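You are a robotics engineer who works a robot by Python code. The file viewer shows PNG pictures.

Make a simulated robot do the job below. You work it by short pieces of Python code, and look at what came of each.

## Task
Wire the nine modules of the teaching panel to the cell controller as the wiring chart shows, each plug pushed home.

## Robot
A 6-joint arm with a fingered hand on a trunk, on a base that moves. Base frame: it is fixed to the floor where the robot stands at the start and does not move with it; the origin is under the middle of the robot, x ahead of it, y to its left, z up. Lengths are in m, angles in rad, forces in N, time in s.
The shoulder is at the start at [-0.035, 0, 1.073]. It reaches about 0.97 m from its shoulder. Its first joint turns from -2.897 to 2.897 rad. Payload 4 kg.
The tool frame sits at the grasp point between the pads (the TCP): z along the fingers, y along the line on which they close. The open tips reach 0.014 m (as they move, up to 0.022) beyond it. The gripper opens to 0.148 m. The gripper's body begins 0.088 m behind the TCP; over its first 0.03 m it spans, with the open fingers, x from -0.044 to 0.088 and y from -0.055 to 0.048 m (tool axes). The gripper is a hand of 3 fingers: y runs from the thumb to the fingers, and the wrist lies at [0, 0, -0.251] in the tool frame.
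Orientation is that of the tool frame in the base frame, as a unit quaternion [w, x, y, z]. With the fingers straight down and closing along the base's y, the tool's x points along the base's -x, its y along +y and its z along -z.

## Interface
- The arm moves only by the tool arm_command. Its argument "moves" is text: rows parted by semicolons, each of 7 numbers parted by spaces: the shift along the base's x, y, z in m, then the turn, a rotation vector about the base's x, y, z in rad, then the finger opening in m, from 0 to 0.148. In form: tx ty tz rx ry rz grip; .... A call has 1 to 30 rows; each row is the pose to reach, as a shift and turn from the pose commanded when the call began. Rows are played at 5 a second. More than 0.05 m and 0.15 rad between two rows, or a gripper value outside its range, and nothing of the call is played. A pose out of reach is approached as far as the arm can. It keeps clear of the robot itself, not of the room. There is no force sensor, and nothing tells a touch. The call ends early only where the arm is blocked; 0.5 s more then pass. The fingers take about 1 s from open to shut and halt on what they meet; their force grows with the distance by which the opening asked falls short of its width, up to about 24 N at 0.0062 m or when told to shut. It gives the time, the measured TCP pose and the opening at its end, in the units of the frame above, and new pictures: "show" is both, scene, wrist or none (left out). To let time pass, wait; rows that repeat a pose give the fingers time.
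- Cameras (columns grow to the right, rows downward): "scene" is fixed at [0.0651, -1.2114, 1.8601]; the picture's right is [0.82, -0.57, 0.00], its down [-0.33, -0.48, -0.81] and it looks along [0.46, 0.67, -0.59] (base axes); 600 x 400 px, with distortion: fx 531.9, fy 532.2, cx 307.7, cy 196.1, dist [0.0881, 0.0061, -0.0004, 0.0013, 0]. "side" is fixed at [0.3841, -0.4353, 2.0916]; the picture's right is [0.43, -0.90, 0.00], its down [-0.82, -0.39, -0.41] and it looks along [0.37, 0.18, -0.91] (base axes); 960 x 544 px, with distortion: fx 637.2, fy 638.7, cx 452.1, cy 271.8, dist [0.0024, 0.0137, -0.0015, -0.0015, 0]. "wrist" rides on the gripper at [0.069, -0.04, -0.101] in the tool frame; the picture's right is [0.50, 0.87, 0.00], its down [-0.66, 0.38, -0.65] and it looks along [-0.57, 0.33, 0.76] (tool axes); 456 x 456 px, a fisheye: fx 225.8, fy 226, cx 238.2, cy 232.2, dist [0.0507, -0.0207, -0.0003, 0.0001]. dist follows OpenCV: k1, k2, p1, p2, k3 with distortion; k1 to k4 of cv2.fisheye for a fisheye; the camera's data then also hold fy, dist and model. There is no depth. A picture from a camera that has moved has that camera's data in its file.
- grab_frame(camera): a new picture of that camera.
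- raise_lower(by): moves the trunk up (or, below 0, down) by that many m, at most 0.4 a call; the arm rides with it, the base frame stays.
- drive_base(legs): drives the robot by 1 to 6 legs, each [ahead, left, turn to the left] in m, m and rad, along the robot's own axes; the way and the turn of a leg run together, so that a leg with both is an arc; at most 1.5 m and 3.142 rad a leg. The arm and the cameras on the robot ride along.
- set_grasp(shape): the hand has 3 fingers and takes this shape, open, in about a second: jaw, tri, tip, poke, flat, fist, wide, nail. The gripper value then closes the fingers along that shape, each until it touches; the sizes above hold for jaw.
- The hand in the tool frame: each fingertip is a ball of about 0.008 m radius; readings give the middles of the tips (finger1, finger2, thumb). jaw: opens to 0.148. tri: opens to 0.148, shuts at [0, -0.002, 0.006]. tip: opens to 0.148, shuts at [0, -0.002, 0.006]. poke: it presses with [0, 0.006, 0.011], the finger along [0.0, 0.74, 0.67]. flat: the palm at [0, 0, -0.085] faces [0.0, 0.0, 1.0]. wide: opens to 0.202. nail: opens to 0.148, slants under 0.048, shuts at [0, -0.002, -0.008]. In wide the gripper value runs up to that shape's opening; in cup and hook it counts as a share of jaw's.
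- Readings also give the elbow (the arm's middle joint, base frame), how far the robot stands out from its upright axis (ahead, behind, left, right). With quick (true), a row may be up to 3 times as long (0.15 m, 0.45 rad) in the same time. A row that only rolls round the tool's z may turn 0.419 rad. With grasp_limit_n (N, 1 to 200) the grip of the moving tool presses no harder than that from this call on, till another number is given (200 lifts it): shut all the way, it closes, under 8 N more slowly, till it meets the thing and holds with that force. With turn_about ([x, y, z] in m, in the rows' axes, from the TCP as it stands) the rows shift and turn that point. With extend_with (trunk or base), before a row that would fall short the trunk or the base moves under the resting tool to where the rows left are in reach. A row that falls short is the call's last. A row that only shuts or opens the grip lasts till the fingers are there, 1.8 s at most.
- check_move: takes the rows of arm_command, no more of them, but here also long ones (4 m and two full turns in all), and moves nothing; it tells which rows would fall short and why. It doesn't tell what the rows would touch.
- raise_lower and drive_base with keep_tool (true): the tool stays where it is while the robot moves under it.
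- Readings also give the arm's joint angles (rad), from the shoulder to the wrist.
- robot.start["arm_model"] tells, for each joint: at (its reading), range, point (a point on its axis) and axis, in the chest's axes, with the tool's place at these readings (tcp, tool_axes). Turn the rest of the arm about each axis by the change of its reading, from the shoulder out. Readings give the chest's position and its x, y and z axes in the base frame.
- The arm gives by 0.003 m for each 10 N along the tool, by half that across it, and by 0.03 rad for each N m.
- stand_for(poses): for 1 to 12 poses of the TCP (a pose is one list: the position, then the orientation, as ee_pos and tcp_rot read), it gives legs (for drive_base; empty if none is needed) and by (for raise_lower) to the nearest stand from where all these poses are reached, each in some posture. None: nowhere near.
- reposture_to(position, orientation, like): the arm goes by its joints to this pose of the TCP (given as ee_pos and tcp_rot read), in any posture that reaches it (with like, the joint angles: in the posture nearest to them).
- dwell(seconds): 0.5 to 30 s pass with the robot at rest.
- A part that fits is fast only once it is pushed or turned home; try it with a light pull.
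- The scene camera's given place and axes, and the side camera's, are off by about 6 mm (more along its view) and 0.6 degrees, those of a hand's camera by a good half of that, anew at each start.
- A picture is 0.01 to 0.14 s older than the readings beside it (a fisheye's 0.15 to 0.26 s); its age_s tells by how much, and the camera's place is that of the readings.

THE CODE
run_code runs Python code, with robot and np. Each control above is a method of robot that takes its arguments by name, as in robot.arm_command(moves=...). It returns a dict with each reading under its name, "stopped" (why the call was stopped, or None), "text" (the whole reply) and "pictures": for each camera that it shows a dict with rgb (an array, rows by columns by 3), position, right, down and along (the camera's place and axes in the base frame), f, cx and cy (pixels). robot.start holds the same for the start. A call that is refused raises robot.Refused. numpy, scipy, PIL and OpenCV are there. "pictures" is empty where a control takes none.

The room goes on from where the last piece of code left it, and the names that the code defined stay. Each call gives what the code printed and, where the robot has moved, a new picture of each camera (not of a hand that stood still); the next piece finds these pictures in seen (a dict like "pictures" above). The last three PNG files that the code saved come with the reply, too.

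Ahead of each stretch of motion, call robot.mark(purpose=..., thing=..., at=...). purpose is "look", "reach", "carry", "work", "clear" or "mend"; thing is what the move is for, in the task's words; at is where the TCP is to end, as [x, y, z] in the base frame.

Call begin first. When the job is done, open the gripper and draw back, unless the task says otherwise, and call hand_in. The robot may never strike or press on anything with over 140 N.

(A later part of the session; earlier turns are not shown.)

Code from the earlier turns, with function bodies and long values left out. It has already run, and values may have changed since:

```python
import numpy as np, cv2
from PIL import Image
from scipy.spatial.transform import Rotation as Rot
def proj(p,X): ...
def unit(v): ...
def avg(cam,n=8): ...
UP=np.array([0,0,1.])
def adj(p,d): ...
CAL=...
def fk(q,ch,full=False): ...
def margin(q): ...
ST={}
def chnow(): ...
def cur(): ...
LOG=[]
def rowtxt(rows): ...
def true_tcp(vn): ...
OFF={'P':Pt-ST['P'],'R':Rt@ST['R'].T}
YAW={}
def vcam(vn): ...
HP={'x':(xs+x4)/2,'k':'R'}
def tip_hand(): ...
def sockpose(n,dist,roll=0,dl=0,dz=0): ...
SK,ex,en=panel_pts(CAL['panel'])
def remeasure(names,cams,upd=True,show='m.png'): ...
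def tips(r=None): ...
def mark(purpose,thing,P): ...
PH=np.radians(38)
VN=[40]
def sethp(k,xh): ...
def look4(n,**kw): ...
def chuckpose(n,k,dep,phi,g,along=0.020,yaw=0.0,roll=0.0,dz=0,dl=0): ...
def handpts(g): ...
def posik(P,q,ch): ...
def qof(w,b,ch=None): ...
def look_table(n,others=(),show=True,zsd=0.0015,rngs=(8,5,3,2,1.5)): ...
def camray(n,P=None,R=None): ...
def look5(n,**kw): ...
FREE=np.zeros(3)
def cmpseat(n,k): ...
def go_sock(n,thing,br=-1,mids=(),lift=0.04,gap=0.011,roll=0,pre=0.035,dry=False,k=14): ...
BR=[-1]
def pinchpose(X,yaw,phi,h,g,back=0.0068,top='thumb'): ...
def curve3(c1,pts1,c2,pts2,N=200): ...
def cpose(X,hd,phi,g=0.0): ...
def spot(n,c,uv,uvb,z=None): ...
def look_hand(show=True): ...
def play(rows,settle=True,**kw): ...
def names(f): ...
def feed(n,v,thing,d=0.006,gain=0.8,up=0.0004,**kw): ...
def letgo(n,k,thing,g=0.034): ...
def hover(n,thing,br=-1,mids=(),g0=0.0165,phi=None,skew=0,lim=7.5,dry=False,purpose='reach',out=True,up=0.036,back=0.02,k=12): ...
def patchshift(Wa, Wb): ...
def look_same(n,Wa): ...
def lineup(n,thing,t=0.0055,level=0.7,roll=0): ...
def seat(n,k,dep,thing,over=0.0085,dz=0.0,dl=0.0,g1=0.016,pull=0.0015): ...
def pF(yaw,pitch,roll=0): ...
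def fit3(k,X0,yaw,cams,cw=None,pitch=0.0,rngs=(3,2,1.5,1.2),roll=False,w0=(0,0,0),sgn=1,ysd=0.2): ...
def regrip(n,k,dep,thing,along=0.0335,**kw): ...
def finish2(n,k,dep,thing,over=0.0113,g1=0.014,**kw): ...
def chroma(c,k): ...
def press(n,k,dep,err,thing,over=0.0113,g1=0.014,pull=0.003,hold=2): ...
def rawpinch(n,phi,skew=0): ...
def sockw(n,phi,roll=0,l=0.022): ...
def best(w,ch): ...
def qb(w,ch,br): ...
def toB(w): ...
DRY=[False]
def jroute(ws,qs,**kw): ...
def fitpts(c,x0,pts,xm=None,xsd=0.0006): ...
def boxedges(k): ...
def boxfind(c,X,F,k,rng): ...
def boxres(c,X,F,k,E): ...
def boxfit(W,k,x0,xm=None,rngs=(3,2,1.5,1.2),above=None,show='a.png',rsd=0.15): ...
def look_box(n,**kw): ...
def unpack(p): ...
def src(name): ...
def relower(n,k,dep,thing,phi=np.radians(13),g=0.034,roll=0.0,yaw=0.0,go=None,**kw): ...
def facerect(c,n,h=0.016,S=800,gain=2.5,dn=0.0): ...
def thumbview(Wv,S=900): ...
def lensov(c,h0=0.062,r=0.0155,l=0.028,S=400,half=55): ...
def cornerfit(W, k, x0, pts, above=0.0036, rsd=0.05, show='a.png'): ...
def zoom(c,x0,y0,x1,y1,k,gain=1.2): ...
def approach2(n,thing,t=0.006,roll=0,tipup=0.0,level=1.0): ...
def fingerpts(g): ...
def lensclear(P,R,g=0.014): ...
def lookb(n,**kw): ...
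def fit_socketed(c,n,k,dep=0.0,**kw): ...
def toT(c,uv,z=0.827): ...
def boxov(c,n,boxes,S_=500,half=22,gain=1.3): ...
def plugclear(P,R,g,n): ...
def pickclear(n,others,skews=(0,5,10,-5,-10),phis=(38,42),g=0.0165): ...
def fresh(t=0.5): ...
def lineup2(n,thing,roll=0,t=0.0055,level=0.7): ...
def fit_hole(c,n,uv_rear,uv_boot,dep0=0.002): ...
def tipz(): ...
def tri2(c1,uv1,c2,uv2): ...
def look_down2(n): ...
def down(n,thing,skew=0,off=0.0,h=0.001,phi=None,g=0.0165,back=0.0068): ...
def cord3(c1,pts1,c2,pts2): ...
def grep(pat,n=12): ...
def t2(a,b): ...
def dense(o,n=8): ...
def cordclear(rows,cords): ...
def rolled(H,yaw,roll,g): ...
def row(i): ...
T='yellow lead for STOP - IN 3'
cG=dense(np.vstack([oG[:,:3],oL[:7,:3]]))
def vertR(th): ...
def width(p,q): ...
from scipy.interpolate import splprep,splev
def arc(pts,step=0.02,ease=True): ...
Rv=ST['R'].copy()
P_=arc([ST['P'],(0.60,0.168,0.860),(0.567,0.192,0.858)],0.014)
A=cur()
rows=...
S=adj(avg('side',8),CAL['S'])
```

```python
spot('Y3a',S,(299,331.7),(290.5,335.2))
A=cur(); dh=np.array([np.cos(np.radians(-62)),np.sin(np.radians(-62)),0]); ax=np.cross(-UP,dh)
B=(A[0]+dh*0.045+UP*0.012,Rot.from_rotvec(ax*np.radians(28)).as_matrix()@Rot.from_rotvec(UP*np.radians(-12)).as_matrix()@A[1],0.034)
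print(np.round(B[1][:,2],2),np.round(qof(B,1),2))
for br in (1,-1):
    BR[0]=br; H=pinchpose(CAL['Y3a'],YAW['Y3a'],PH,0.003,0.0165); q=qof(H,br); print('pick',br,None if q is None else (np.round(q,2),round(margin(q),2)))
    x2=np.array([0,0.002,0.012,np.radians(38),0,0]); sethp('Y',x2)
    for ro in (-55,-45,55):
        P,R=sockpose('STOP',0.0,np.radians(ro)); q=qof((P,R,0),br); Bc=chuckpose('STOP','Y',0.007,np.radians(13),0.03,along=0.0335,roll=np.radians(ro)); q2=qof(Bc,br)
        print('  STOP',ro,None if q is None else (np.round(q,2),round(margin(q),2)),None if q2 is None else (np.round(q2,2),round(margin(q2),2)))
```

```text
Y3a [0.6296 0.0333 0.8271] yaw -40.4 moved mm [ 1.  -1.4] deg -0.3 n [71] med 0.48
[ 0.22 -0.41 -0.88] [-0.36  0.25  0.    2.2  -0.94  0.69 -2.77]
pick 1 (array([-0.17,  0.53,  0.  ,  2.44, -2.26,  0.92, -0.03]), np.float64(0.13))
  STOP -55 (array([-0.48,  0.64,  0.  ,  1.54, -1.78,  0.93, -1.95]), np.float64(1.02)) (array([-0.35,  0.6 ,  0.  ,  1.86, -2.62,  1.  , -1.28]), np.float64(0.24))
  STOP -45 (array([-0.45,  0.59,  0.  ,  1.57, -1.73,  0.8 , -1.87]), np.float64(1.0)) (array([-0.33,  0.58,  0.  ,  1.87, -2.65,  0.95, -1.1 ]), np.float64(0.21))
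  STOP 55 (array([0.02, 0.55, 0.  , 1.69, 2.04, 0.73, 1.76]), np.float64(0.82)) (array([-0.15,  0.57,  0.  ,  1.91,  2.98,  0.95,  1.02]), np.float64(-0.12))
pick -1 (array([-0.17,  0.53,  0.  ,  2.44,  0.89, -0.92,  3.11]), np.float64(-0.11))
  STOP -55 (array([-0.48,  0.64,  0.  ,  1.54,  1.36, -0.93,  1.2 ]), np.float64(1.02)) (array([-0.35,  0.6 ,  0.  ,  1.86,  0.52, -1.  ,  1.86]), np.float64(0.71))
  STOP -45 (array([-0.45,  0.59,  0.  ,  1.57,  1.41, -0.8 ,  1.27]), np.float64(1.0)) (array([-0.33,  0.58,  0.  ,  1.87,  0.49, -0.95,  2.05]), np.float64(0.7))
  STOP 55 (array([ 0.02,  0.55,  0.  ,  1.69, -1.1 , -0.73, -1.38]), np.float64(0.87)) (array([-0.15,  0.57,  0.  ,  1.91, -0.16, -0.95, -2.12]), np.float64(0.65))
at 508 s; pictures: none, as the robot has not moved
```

```python
ch=chnow(); q0=qof(cur(),1); P=ST['P']+dh*0.035+UP*0.012
lk=fingerpts(0.02)[0]; link=unit(lk[0]-lk[7]); out=np.array([np.cos(np.radians(30)),np.sin(np.radians(30)),0]); nrm=unit(-(out-link*(out@link)))
for q5,q6,q7 in [(-0.05,0.6,2.38),(-0.3,0.15,2.5),(-0.5,0.25,2.7),(-0.5,0.35,2.8),(-0.7,0.3,2.8),(-0.3,0.1,2.3),(-0.9,0.45,2.85)]:
    q=q0.copy(); q[4:]=q5,q6,q7; q=posik(P,q,ch); R=fk(q,ch)[1]; o_=R@out
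    print(np.round(q,2),round(margin(q),2),'inner normal up %.2f'%((R@nrm)[2]),'f1 heading %.0f'%np.degrees(np.arctan2(o_[1],o_[0])),'z',np.round(R[:,2],2))
BR[0]=-1
for sk_ in (0,-4,-8,-12):
    H=pinchpose(CAL['Y3a'],YAW['Y3a']+np.radians(sk_),PH,0.001,0.0165); q=qof(H,-1); H2=pinchpose(CAL['Y3a'],YAW['Y3a']+np.radians(sk_),PH,0.03,0.0165,back=0.033); q2=qof(H2,-1); print(sk_,np.round(q,2),round(margin(q),2),np.round(q2,2),round(margin(q2),2))
print(robot.start['arm_model']['joints'] if 'joints' in robot.start['arm_model'] else robot.start['arm_model'])
```

```text
[-0.1   0.21  0.    2.12 -0.05  0.6   2.38] 0.44 inner normal up 0.39 f1 heading -69 z [ 0.04 -0.01 -1.  ]
[-0.11  0.11  0.    2.37 -0.3   0.15  2.5 ] 0.19 inner normal up 0.24 f1 heading -62 z [ 0.34  0.01 -0.94]
[-0.15  0.12  0.    2.34 -0.5   0.25  2.7 ] 0.23 inner normal up 0.21 f1 heading -61 z [ 0.3  -0.05 -0.95]
[-0.18  0.14  0.    2.29 -0.5   0.35  2.8 ] 0.2 inner normal up 0.22 f1 heading -66 z [ 0.25 -0.09 -0.96]
[-0.19  0.13  0.    2.33 -0.7   0.3   2.8 ] 0.2 inner normal up 0.14 f1 heading -54 z [ 0.3  -0.11 -0.95]
[-0.1  0.1  0.   2.4 -0.3  0.1  2.3] 0.17 inner normal up 0.17 f1 heading -52 z [ 0.37  0.02 -0.93]
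[-0.28  0.16  0.    2.3  -0.9   0.45  2.85] 0.15 inner normal up 0.05 f1 heading -42 z [ 0.28 -0.23 -0.93]
0 [-0.17  0.54  0.    2.43  0.88 -0.93  3.12] -0.11 [-0.23  0.43  0.    2.5   0.98 -0.92  3.07] -0.07
-4 [-0.19  0.54  0.    2.4   1.   -0.92  3.08] -0.08 [-0.26  0.44  0.    2.46  1.1  -0.91  3.03] -0.03
-8 [-0.21  0.55  0.    2.36  1.11 -0.91  3.05] -0.05 [-0.29  0.45  0.    2.42  1.22 -0.91  2.95] 0.05
-12 [-0.23  0.56  0.    2.32  1.22 -0.91  2.95] 0.05 [-0.31  0.46  0.    2.37  1.33 -0.91  2.95] 0.05
{'at': [-0.43424, -0.15568, 0.0, 1.46189, -0.07156, 1.68075, -1.14965], 'range': [[-2.86234, 2.86234], [-1.46608, 2.05949], [0.0, 0.0], [0.03491, 2.56563], [-2.86234, 2.86234], [-2.00713, 2.00713], [-3.00197, 3.00197]], 'point': [[0.03, 0.0, -0.1675], [0.03, 0.0, 0.0], [0.0142, -0.0073, 0.111], [0.0114, -0.0086, 0.3758], [0.0992, 0.0321, 0.4414], [0.305, 0.1275, 0.5029], [0.3168, 0.1275, 0.4339]], 'axis': [[0.0, 0.0, -1.0], [-0.4208, 0.9072, 0.0], [0.0, 0.0, 0.0], [-0.4208, 0.9072, 0.0], [0.8756, 0.4061, 0.2616], [-0.4027, 0.9127, -0.0691], [0.1691, 0.0, -0.9856]], 'slides': [False, False, False, False, False, False, False], 'tcp': [0.3474, 0.1276, 0.2558], 'tool_axes': [[-0.9856, 0.0002, -0.1691], [0.0002, 1.0, 0.0001], [0.1691, 0.0, -0.9856]]}
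at 508 s; pictures: none, as the robot has not moved
```

```python
P=ST['P']+dh*0.04+UP*0.012; q=q0.copy(); q[4:]=-0.72,0.28,2.8; q=posik(P,q,ch); B=(P,fk(q,ch)[1],0.018)
DRY[0]=True; rows=jroute([cur(),B],[q0,q],k=4,vp=0.015); DRY[0]=False
mark('clear',T,B[0]); play(rows); fresh()
S=adj(avg('side',8),CAL['S']); Image.fromarray(zoom(S,190,170,400,350,5)).save('b.png')
```

```text
rows 5 clear [0.054 0.253 0.681 0.386] margin 0.20 min|q6| 0.28 end q [-0.18  0.13  0.    2.33 -0.72  0.28  2.8 ]
t 509.0 err [-2.2 -0.5 -2. ] [-1.  3.  5.] gap 0.0161 tips [[15.1, 8.4, 5.6], [-15.1, 8.4, 5.8], [-0.1, -17.2, 6.2]] q [-0.17, 0.13, 0.0, 2.34, -0.73, 0.27, 2.8]
at 510 s; pictures: scene, wrist, side, b.png
```

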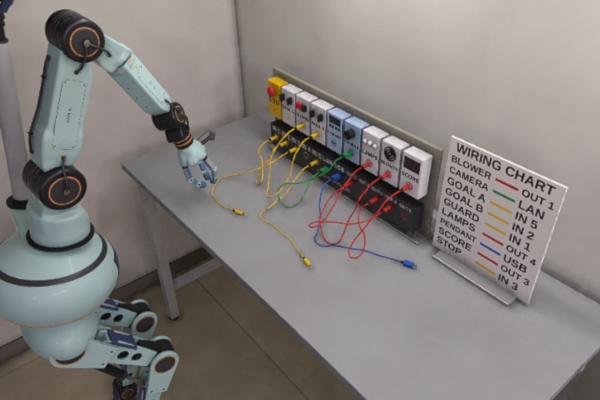

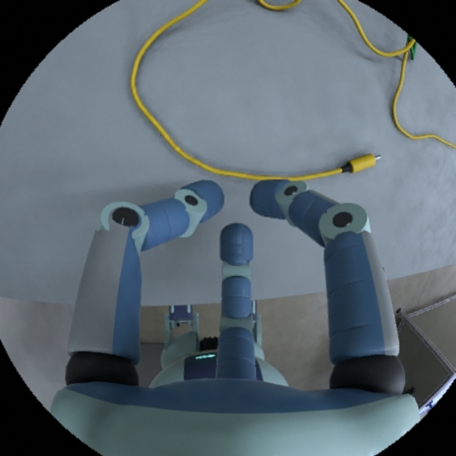

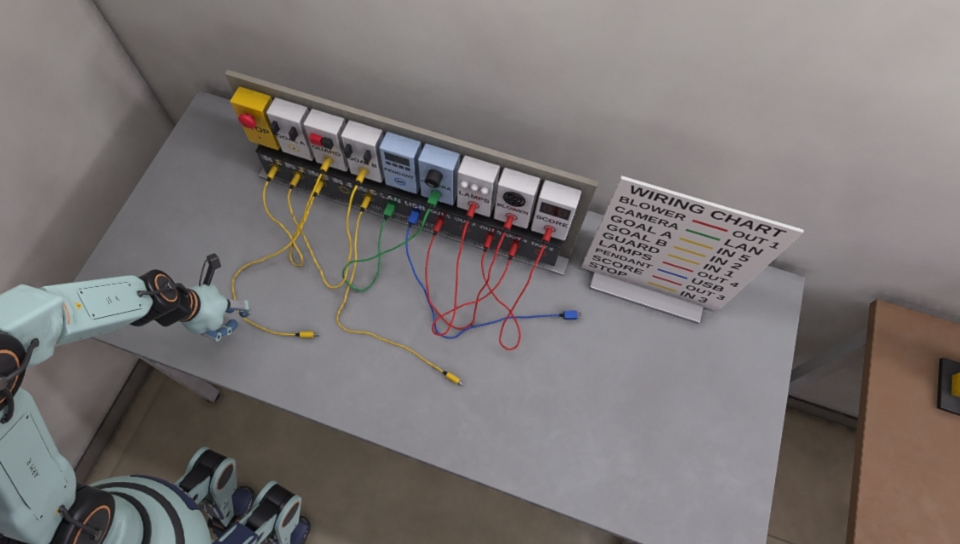

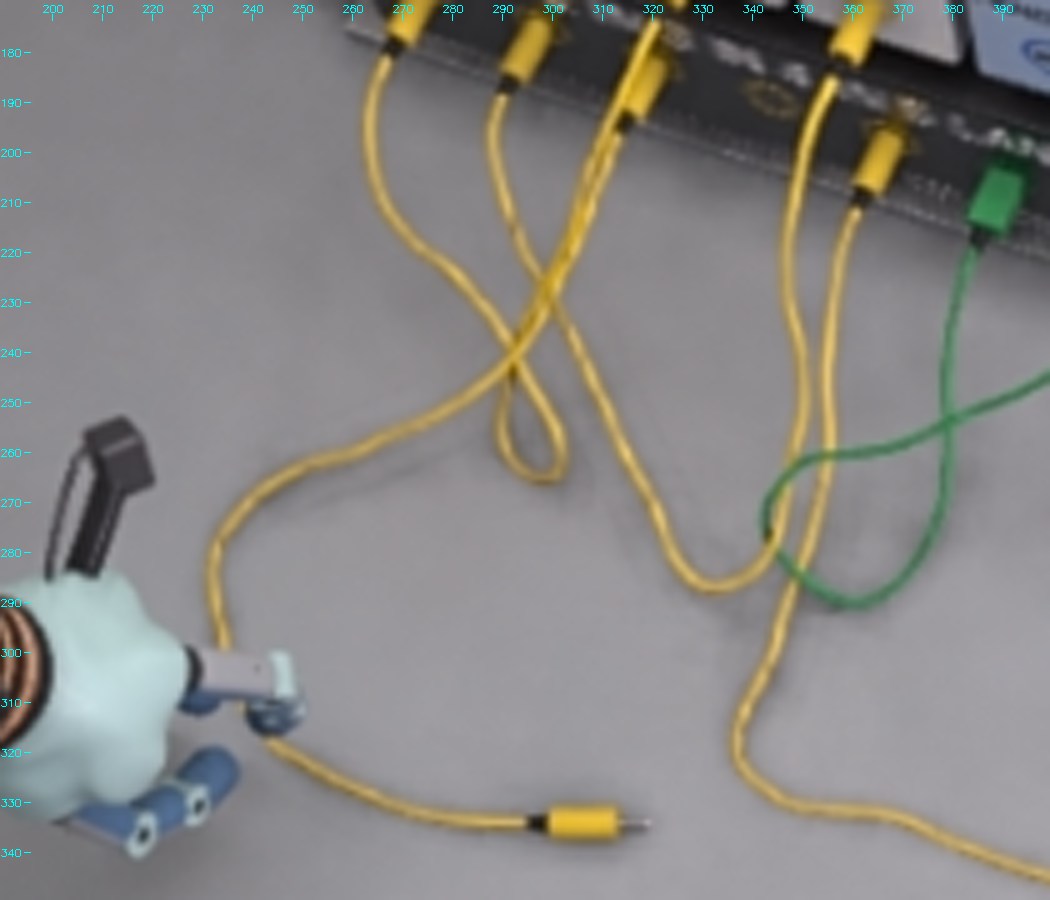

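```python
spot('Y3a',S,(306,334),(297,334.2)); remeasure(['Y3a'],[S])
DRY[0]=True; o_=dict(OFF)
rows=hover('Y3a',T,br=-1,mids=[],out=False,dry=True,skew=0,k=8)
DRY[0]=False
H=pinchpose(CAL['Y3a'],YAW['Y3a'],PH,0.001,0.0165); print(np.round(qof(H,-1),2), np.round(H[1][2],3))
```

```text
Y3a [0.629  0.02   0.8271] yaw -60.2 moved mm [-1.6  1. ] deg 2.8 n [66] med 0.31
Y3a [0.6311 0.0171 0.8271] yaw -62.4 moved mm [ 2.1 -2.9] deg -2.1 n [67] med 0.40
crossing at row 6 q6 0.016 -> -0.049 q5,q7 [-0.19  2.79]
rows 21 clear [0.019 0.271 0.611 0.352] margin 0.03 min|q6| 0.00 end q [-0.29  0.51  0.    2.27  1.52 -0.93  2.88]
[[-0.18  0.13  0.    2.33 -0.72  0.28  2.8 ]
 [-0.29  0.41  0.    2.28  1.59 -0.93  2.77]
 [-0.29  0.51  0.    2.27  1.52 -0.93  2.88]]
[(0.59, 0.145, 0.9), (0.591, 0.142, 0.9), (0.592, 0.138, 0.899), (0.593, 0.133, 0.899), (0.594, 0.129, 0.899), (0.595, 0.125, 0.898), (0.597, 0.119, 0.898), (0.598, 0.114, 0.897), (0.599, 0.109, 0.897), (0.601, 0.103, 0.897), (0.602, 0.097, 0.896), (0.604, 0.091, 0.896), (0.605, 0.084, 0.895), (0.607, 0.077, 0.895), (0.609, 0.071, 0.894), (0.61, 0.064, 0.894), (0.612, 0.058, 0.893), (0.613, 0.052, 0.893), (0.614, 0.047, 0.89), (0.615, 0.045, 0.869), (0.615, 0.045, 0.857)]
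elev [71, 71, 70, 69, 67, 65, 63, 61, 59, 57, 55, 53, 51, 49, 47, 44, 42, 40, 39, 38, 38]
[-0.22  0.59  0.    2.23  1.42 -0.91  2.94] [-0.    -0.788 -0.616]
at 510 s; pictures: m.png
```

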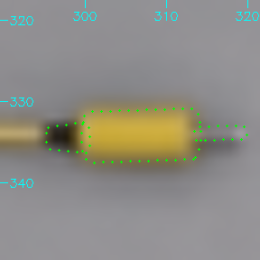

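```python
hover('Y3a',T,br=-1,mids=[(0.635,0.10,0.905)],out=False,skew=-2,k=10); fresh(); X0_,y0_=CAL['Y3a'].copy(),YAW['Y3a']; look_table('Y3a')
```

```text
crossing at row 6 q6 0.016 -> -0.049 q5,q7 [-0.2   2.79]
rows 21 clear [0.019 0.27  0.61  0.349] margin 0.09 min|q6| 0.00 end q [-0.29  0.52  0.    2.24  1.57 -0.94  2.86]
t 514.2 err [ 0.8 -1.4 -1. ] [-8. -1.  0.] gap 0.0157 tips [[14.3, 7.8, 6.0], [-15.1, 8.4, 5.8], [-0.1, -17.2, 6.2]] q [-0.29, 0.52, 0.0, 2.24, 1.57, -0.94, 2.86]
W215 sd [3. 3. 3. 6. 6. 6.] {} med 0.00
true-cmd mm [0.6 0.1 0.9] mrad [-6.2 -0.2  1.7]
W215 Y3a shift [ 2.9  0.4 -2.1] yaw -64.4 (was -62.4) sd [ 1.   0.6  1.  10.4] med 0.33 96
at 515 s; pictures: scene, wrist, side, a.png
```

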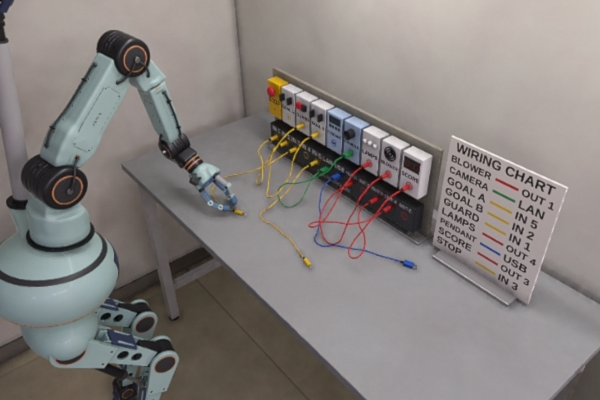

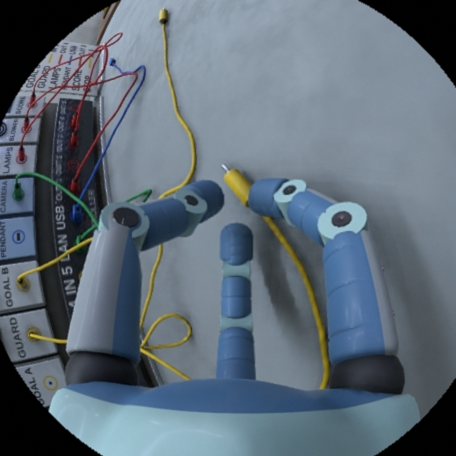

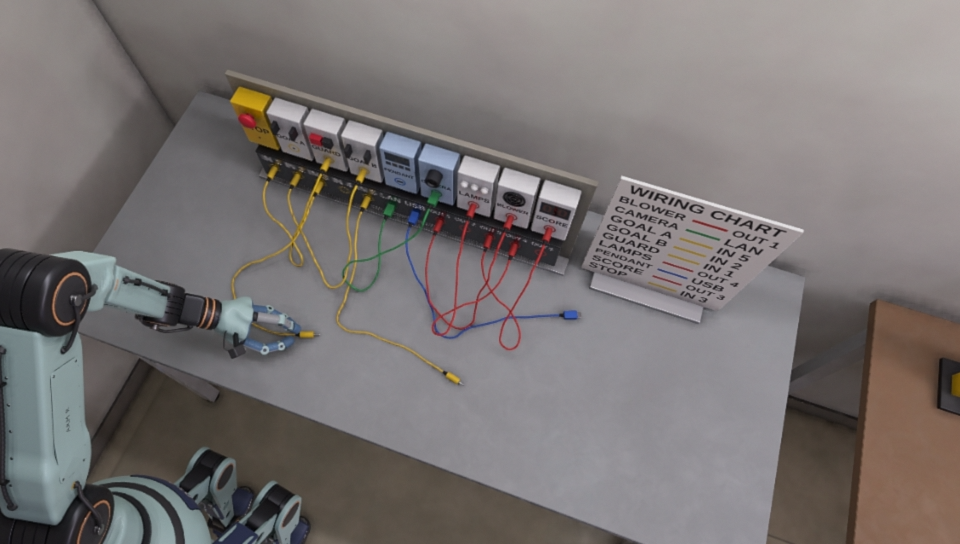

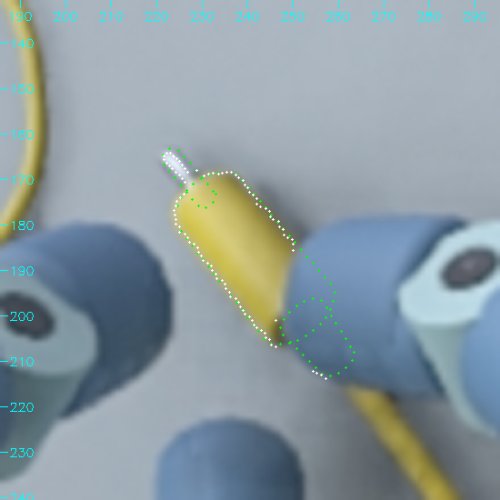

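```python
n='Y3a'; print(CAL[n]); CAL[n]=X0_+[0.001,0.0008,0]; YAW[n]=np.radians(-62.8)
x,d,ne=down(n,T,skew=-1.5,off=0.0,h=0.0005,back=0.0095); print(row(len(LOG)-1))
```

```text
[0.634  0.0175 0.8271]
t 516.1 err [-0.6  0.4  5. ] [ 0. -0.  1.] gap 0.0162 tips [[14.0, 2.8, 3.5], [-13.8, 1.8, 3.9], [-0.1, -17.2, 6.2]] q [-0.23, 0.58, 0.0, 2.21, 1.48, -0.91, 2.91]
[-0.1 -0.5 12.6] [38.4 -1.4 -0.1] n 68 tips mid rel. plug: along -8.7 left -0.4 above 3.3
tip z [0.8291, 0.8297, 0.8432] cmd z 0.8285
270 t 516.1 tri ask 16.5 gap 16.2 z0.834 ez  5.0 el 38 sep 27.8 y  2.8  1.8 th -17.2 tz 3.5 3.9 6.2 wz 8.2 8.8
at 516 s; pictures: scene, wrist, side, d.png
```

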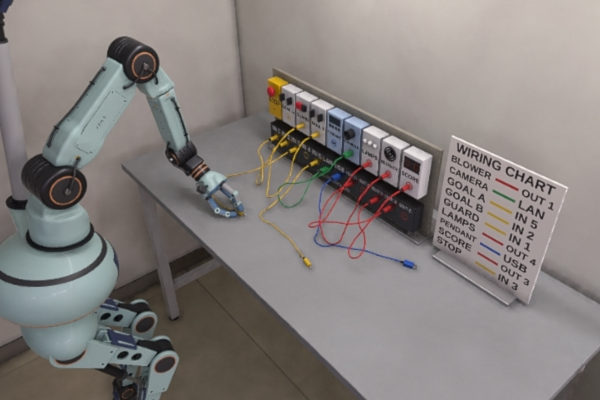

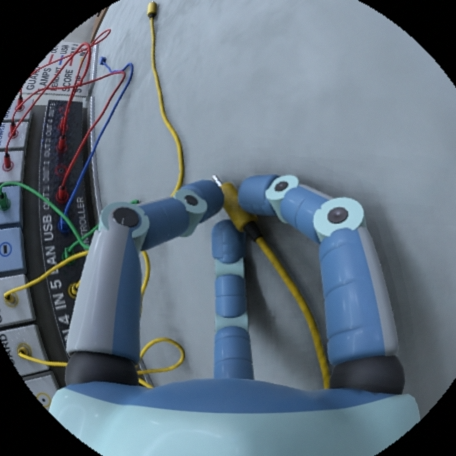

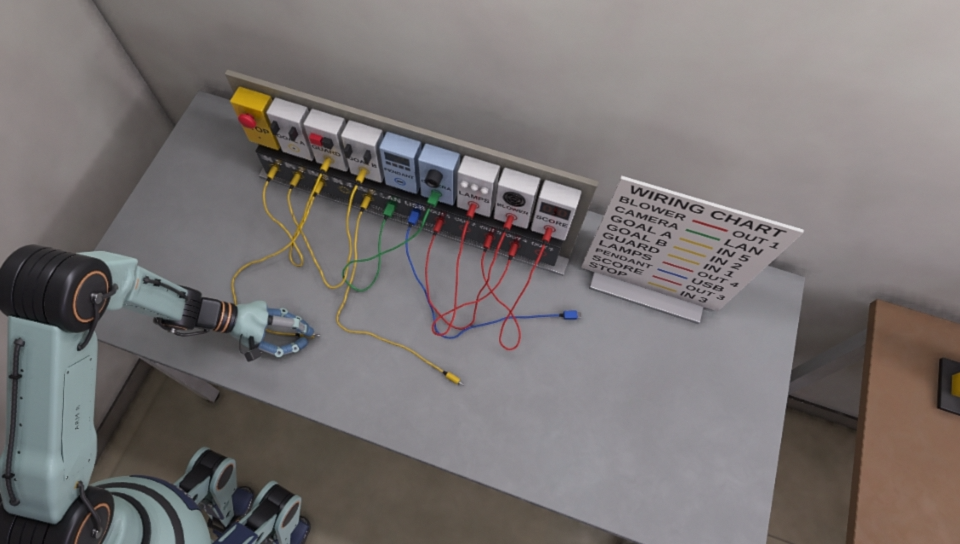

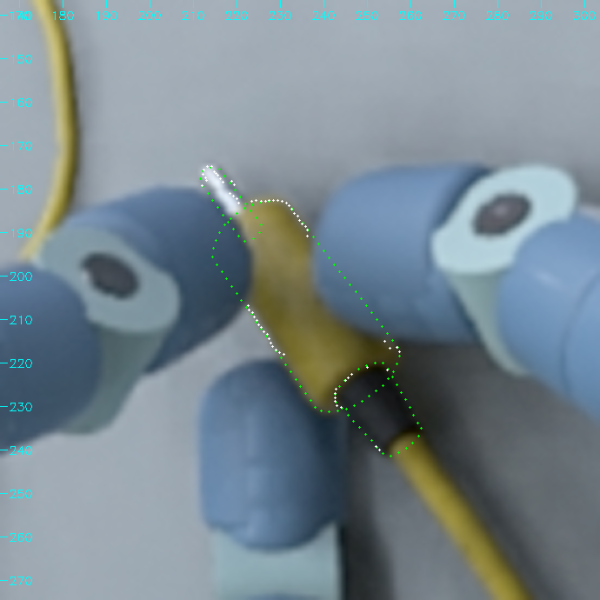

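```python
mark('reach',T,ST['P'])
play([(ST['P']-UP*0.001,ST['R'].copy(),0.005)],grasp_limit_n=7.5); robot.grab_frame(camera='wrist'); x,d,ne=look_down2(n); print(row(len(LOG)-1))
x2=np.array(x); x2[:3]=[0,0.002,0.012]; x2[4]*=0.5; x2[5]=0; sethp('Y',x2)
def knobclear(P,R,g,sock,items):
    X,rad=handpts(g); F=np.vstack(fingerpts(max(g,0.006))); X=np.vstack([X[-4:],F]); rad=np.r_[rad[-4:],np.full(len(F),0.0105)]; X=P+X@R.T-SK[sock]
    a,u,o=X@ex,X[:,2],-X@en; out=[]
    for it in items:
        if it[0]=='cyl': dr=np.maximum(np.hypot(a-it[1],u-it[2])-it[3],0)
        else: dr=np.hypot(np.maximum(np.abs(a-it[1])-it[3][0],0),np.maximum(np.abs(u-it[2])-it[3][1],0))
        out.append((np.hypot(dr,np.maximum(o-it[4],0))-rad).min())
    out.append((o-rad).min()); return np.round(np.array(out)*1e3).astype(int)
KS=[('cyl',0,0.070,0.019,0.022),('box',0.078-0.02,0.070,(0.005,0.016),0.018)]
for ro in (-45,-55,-65):
    for dep,g_ in ((-0.011,0.009),(0.002,0.009),(0.008,0.009),(0.008,0.018)):
        P,R=sockpose('STOP',-dep,np.radians(ro)); print(ro,dep,g_,knobclear(P,R,g_,'STOP',KS),end=' | ')
    B=chuckpose('STOP','Y',0.007,np.radians(13),0.03,along=0.0335,roll=np.radians(ro)); print('chuck',knobclear(B[0],B[1],0.03,'STOP',KS),knobclear(B[0]+en*0.01,B[1],0.03,'STOP',KS))
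o_=dict(OFF); DRY[0]=True; RS=np.radians(-55)
rows=go_sock('STOP',T,br=-1,mids=[(0.68,0.12,0.95),(0.78,0.235,1.0)],lift=0.04,gap=0.011,roll=RS,pre=0.03,dry=True); print(cordclear(rows,[cG]).T)
DRY[0]=False; OFF.update(o_)
```

```text
t 516.8 err [-0.3  0.3  4.2] [-0.  1.  3.] gap 0.0111 tips [[12.7, 0.9, 3.6], [-11.3, 0.2, 3.7], [0.0, -12.8, 5.7]] q [-0.23, 0.59, 0.0, 2.21, 1.48, -0.92, 2.91]
[ 0.7 -1.6 11.6] [38.  -0.2 -0. ] n 60 tips mid rel. plug: along -7.6 left -0.0 above 3.2
tip z [0.8288, 0.8293, 0.8382] cmd z 0.8275
271 t 516.8 tri ask  5.0 gap 11.1 z0.832 ez  4.2 el 38 sep 24.0 y  0.9  0.2 th -12.8 tz 3.6 3.7 5.7 wz 7.8 8.3
-45 -0.011 0.009 [30 60 23] | -45 0.002 0.009 [23 56 10] | -45 0.008 0.009 [21 55  4] | -45 0.008 0.018 [20 50  2] | chuck [31 53 22] [27 49 12]
-55 -0.011 0.009 [34 60 23] | -55 0.002 0.009 [30 56 10] | -55 0.008 0.009 [29 55  4] | -55 0.008 0.018 [27 51  2] | chuck [35 51 22] [32 46 12]
-65 -0.011 0.009 [37 61 23] | -65 0.002 0.009 [31 57 10] | -65 0.008 0.009 [29 56  4] | -65 0.008 0.018 [26 52  2] | chuck [37 49 22] [34 44 12]
rows 15 clear [0.007 0.027 0.592 0.219] margin 0.09 min|q6| 0.91 end q [-0.48  0.62  0.    1.59  1.34 -0.93  1.22]
elev [38, 38, 37, 36, 35, 34, 33, 31, 30, 28, 26, 24, 22, 21, 21]
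[[-0.23  0.6   0.    2.2   1.48 -0.91  2.92]
 [-0.23  0.49  0.    2.22  1.55 -0.91  2.81]
 [-0.4   0.33  0.    2.21  1.46 -0.93  2.24]
 [-0.52  0.43  0.    1.93  1.36 -0.95  1.58]
 [-0.5   0.57  0.    1.7   1.32 -0.96  1.29]
 [-0.48  0.62  0.    1.59  1.34 -0.93  1.22]]
[[208 215 214 213 212 214 214 206 201 203 211 216 219 218 216]
 [ 91  91  93  88  87  91  93  94  94 102 115 125 135 139 139]]
at 517 s; pictures: scene, wrist, side, d.png
```

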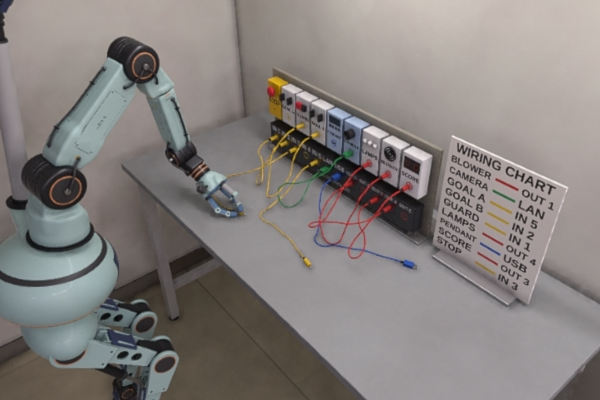

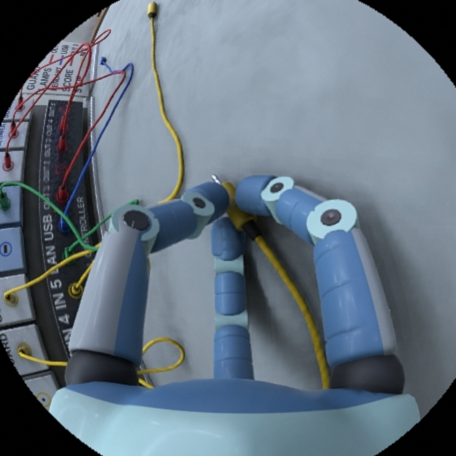

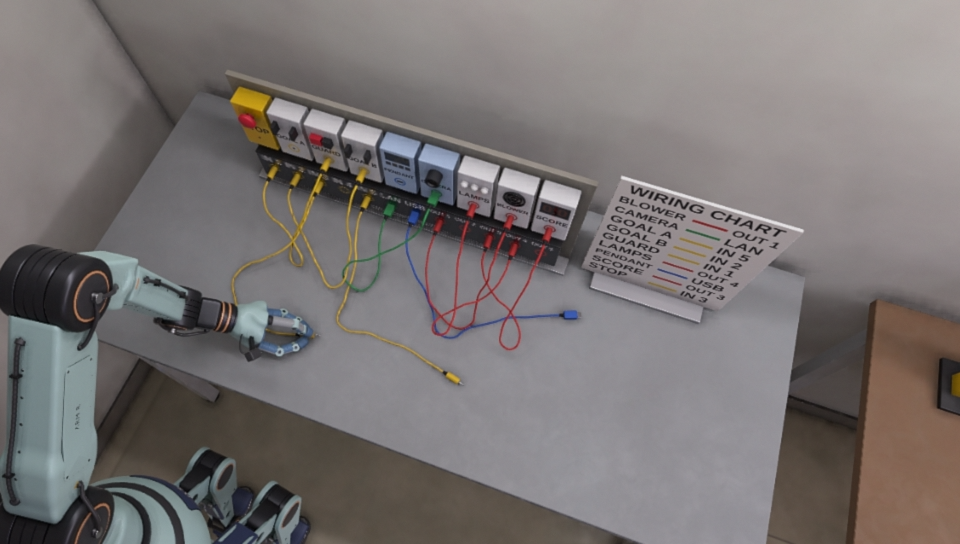

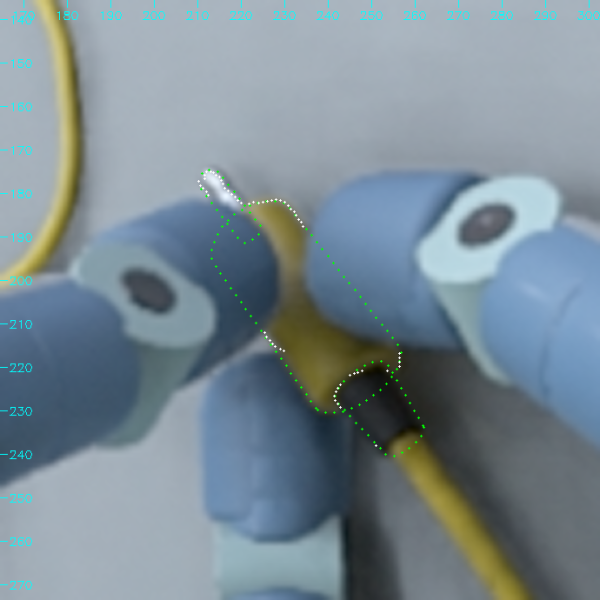

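```python
def carry(n,thing,br,mids,roll,g=0.001,gap=0.011,pre=0.03,lift=0.03,k=14,back=0.0):
    P0=ST['P'].copy(); g0=ST['g']; d=UP*0.013; ST['P']=P0+d; ST['g']=g; DRY[0]=True
    try: rows=go_sock(n,thing,br=br,mids=mids,lift=lift,gap=gap,roll=roll,pre=pre,dry=True,k=k)
    finally: ST['P']=P0; ST['g']=g0; DRY[0]=False
    rows=[(P0+UP*h,ST['R'].copy(),g) for h in (0.003,0.007,0.013)]+rows
    return rows
RS=np.radians(-45)
rows=carry('STOP',T,-1,[(0.68,0.12,0.95),(0.78,0.235,1.0)],RS)
print(robot.check_move(moves=rowtxt(rows))['text'][:100])
mark('carry',T,rows[-1][0]); play(rows); fresh(); print(ST['r']['finger_gap'],tips(ST['r'])); e=look4('STOP'); print(e)
```

```text
rows 15 clear [0.02  0.028 0.593 0.237] margin 0.12 min|q6| 0.80 end q [-0.45  0.57  0.    1.61  1.39 -0.8   1.3 ]
elev [38, 38, 38, 37, 37, 36, 35, 34, 33, 32, 30, 29, 27, 26, 26]
[[-0.23  0.57  0.    2.21  1.5  -0.91  2.88]
 [-0.23  0.48  0.    2.22  1.56 -0.91  2.8 ]
 [-0.38  0.31  0.    2.21  1.48 -0.88  2.27]
 [-0.49  0.39  0.    1.93  1.39 -0.84  1.65]
 [-0.47  0.51  0.    1.72  1.35 -0.82  1.37]
 [-0.45  0.57  0.    1.61  1.39 -0.8   1.3 ]]
every row is in reach
fingertips at the last pose, as now bent (base frame): [[0.878, 0.25, 1.014], 
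t 520.8 err [ 0.1 -1.2 -0.7] [ 1.  3. -3.] gap 0.0107 tips [[12.5, 3.4, 5.3], [-11.6, 3.0, 4.8], [0.4, -8.9, 3.5]] q [-0.45, 0.57, 0.0, 1.61, 1.4, -0.8, 1.3]
0.0108 [[12.5, 3.4, 5.3], [-11.6, 3.0, 4.8], [0.4, -8.9, 3.5]]
true-cmd mm [-2.4 -1.4  0.3] mrad [ 3.3  3.  -0.2]
centre [ 0.7  1.3 11.2] pitch/yaw/roll [34.  -0.9 -0. ] sd [0.4 0.3 0.7 1.1 0.7 0.1] pinch [0.6 4.5 6.5] tip [  1.1 -13.8  33.6] n [18, 0, 32] med 0.12
tip: gap 13.55 right 4.05 up -1.57 mm | axis right 3.4 up -2.6 roll -44.8 deg
tips mid rel. plug: along -6.1 left 0.1 above 1.9
[ 0.0136  0.0041 -0.0016]
at 521 s; pictures: scene, wrist, side, a.png
```

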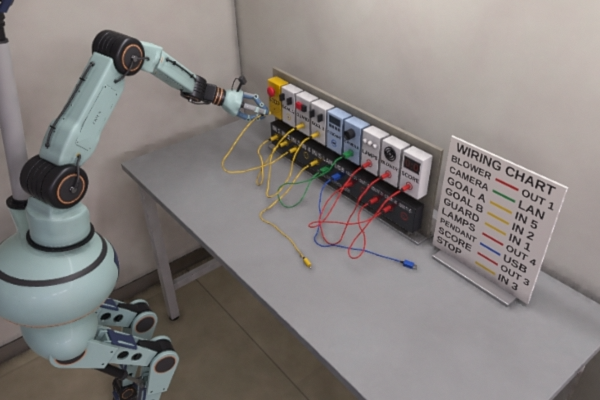

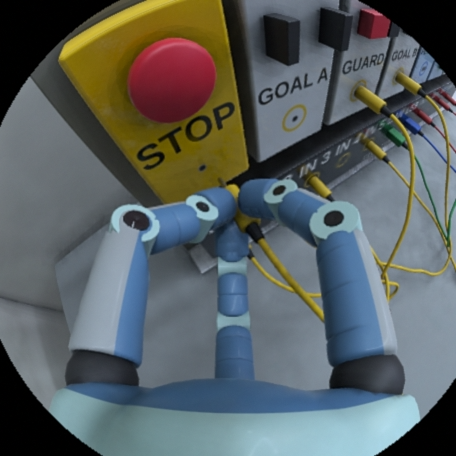

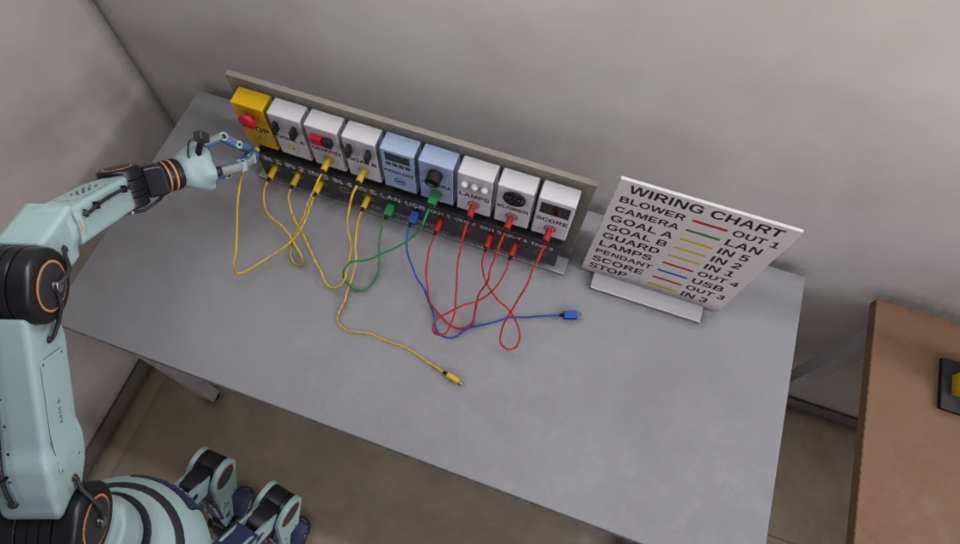

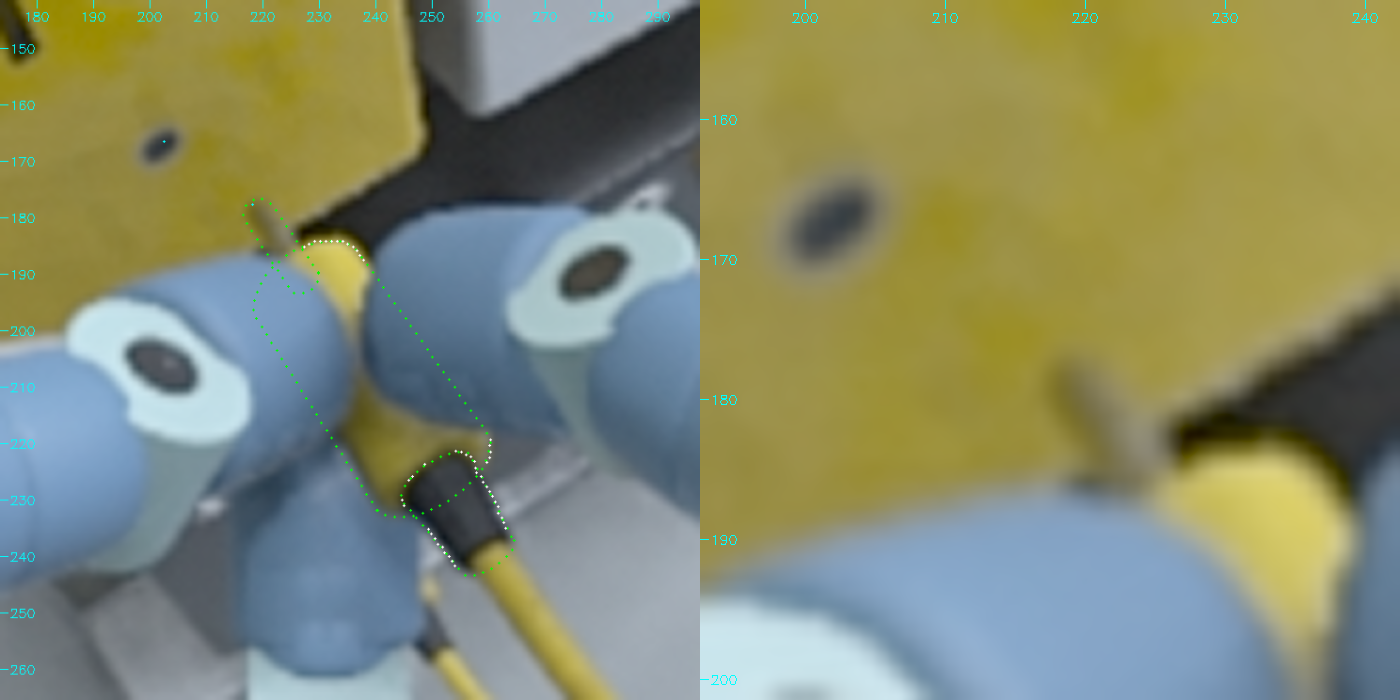

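```python
a=lineup2('STOP',T,RS); print(a)
c=vcam('W%d'%VN[0]); print('hole model px',proj(c,SK['STOP'][None]) if True else '')
Pt,Rt=true_tcp('W%d'%VN[0]); tp,F=tip_hand(); print('tip model px',proj(c,(Pt+Rt@tp)[None]))
Image.fromarray(zoom(c,200,160,245,200,18,gain=1.2)).save('c.png')
```

```text
t 522.3 err [ 0.3  0.8 -0.2] [-3. -2.  4.] gap 0.0108 tips [[12.5, 3.4, 5.3], [-12.1, 2.7, 5.2], [0.4, -8.9, 3.5]] q [-0.44, 0.57, 0.0, 1.62, 1.3, -0.78, 1.36]
true-cmd mm [-1.9 -0.4 -0.1] mrad [-1.5 -0.3  3.6]
plug shift px (np.float64(0.0), np.float64(0.0), 0.933)
tip: gap 2.81 right -1.87 up 3.96 mm | axis right 0.8 up -0.6 roll -45.2 deg
along ray 5.1 across [0.3 1.2 0.1]
0.0012102952951821868
hole model px [[220.195  177.4063]]
tip model px [[218.3254 177.7852]]
at 523 s; pictures: scene, wrist, side, b.png, c.png
```

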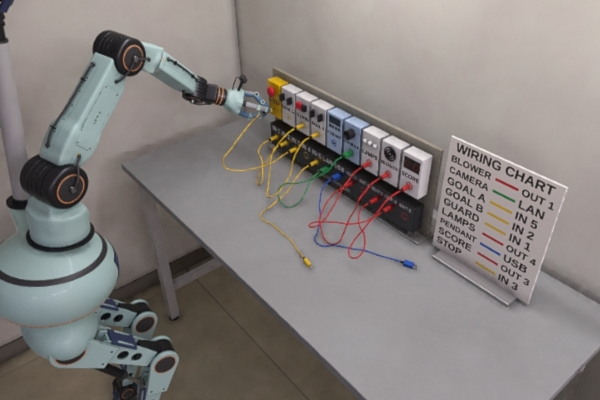

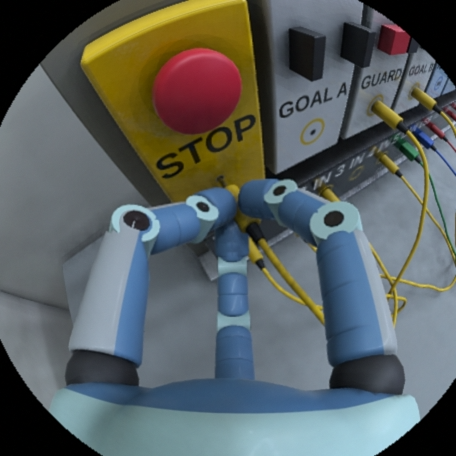

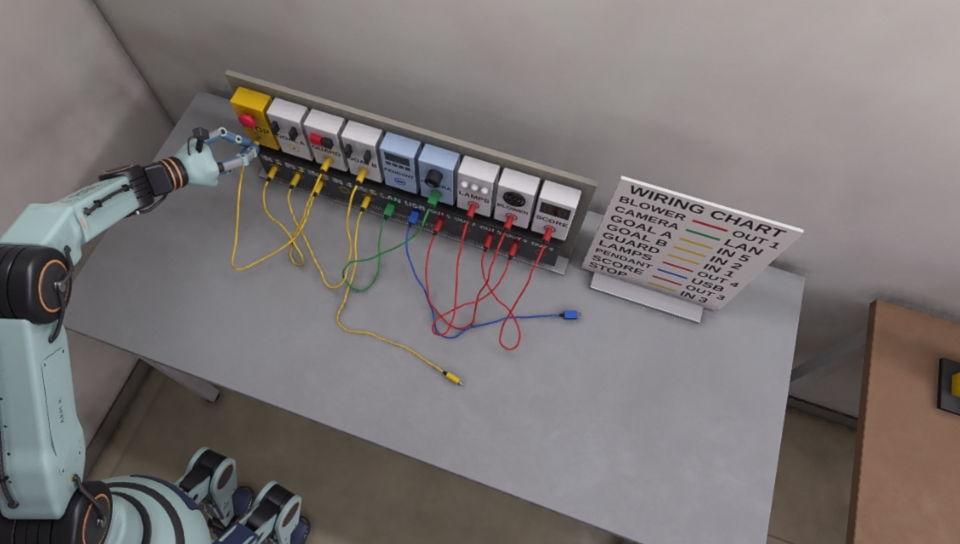

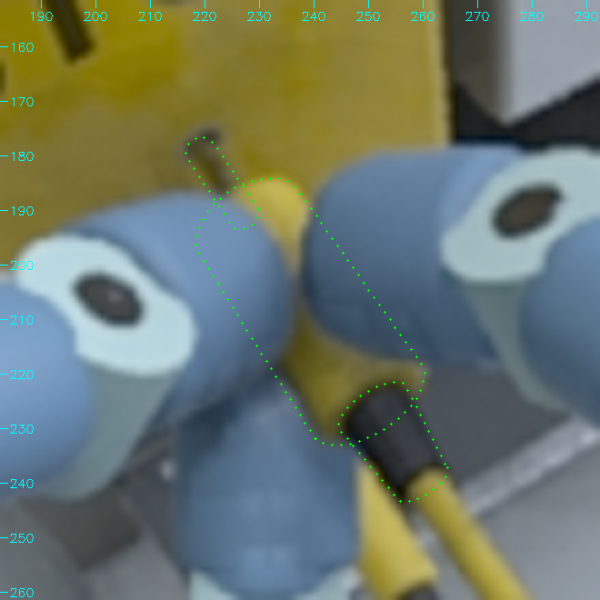

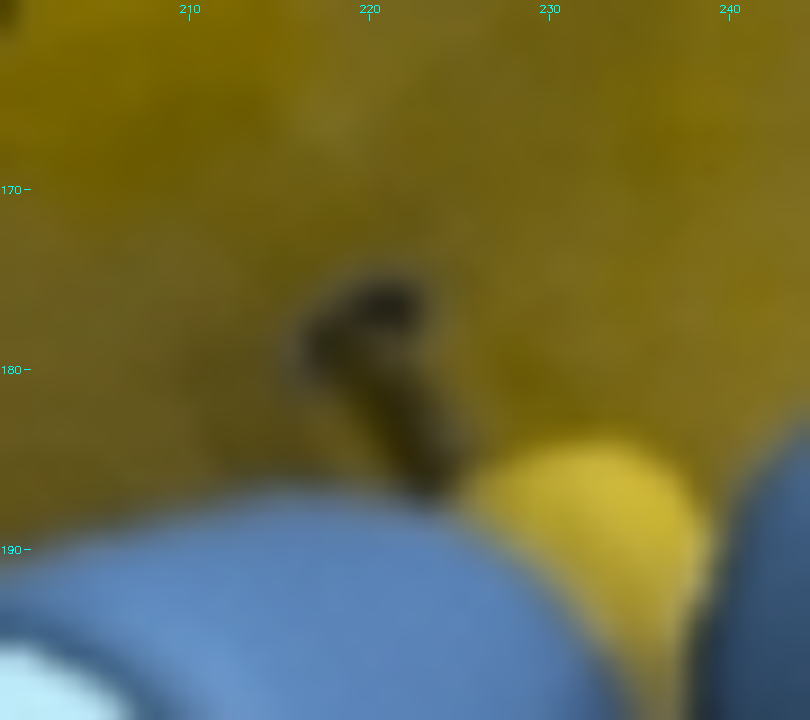

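```python
ST['P']=ST['P']  # commanded pose unchanged; a small correction goes into the targets
def enter2(n,thing,corr=(0,0,0),over=0.0005,press=0.0035):
    Pt,Rt=true_tcp('W%d'%VN[0]); tp,F=tip_hand(); d=Pt+Rt@tp-SK[n]-np.array(corr); u=camray(n)
    ul=u-en*(u@en); HP['y0']=HP['x'][4]; FREE[:]=OFF['P']
    tg=[-u*0.002,u*over,u*over-ul*over*0.6+en*press]; rows=[(ST['P']+g-d,ST['R'].copy(),ST['g']) for g in tg]
    mark('work',thing,rows[-1][0]); play(rows); robot.grab_frame(camera='wrist')
enter2('STOP',T,corr=(0,0.0004,-0.0002)); e,v=look5('STOP')
```

```text
t 523.7 err [-3.8  0.5 -1.6] [-2. -2.  2.] gap 0.0111 tips [[11.5, 4.2, 4.6], [-11.7, 3.2, 5.5], [0.2, -7.7, 3.8]] q [-0.44, 0.59, 0.0, 1.6, 1.3, -0.77, 1.36]
true-cmd mm [-4.  -0.4  0.3] mrad [-0.5 -0.4  2.7]
centre [ 0.   2.5 11.4] pitch/yaw/roll [35.7 -1.3 -0. ] sd [0.5 0.5 0.8 2.3 1.6 0.1] pinch [-0.1  5.9  6.8] tip [  0.6 -13.2  33.3] n [7, 0, 25] med 0.12
tip: gap -1.25 right -0.59 up -0.61 mm | axis right -0.1 up 0.8 roll -45.2 deg
tips mid rel. plug: along -5.9 left -0.0 above 2.8
STOP depth 3.71 (sd 0.31) shoulder gap 9.29 | axis right -5.1 up 30.9 | off 0.13 -0.01 | n 44 med 0.25
load 2.1
at 524 s; pictures: scene, wrist, side, a.png
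```

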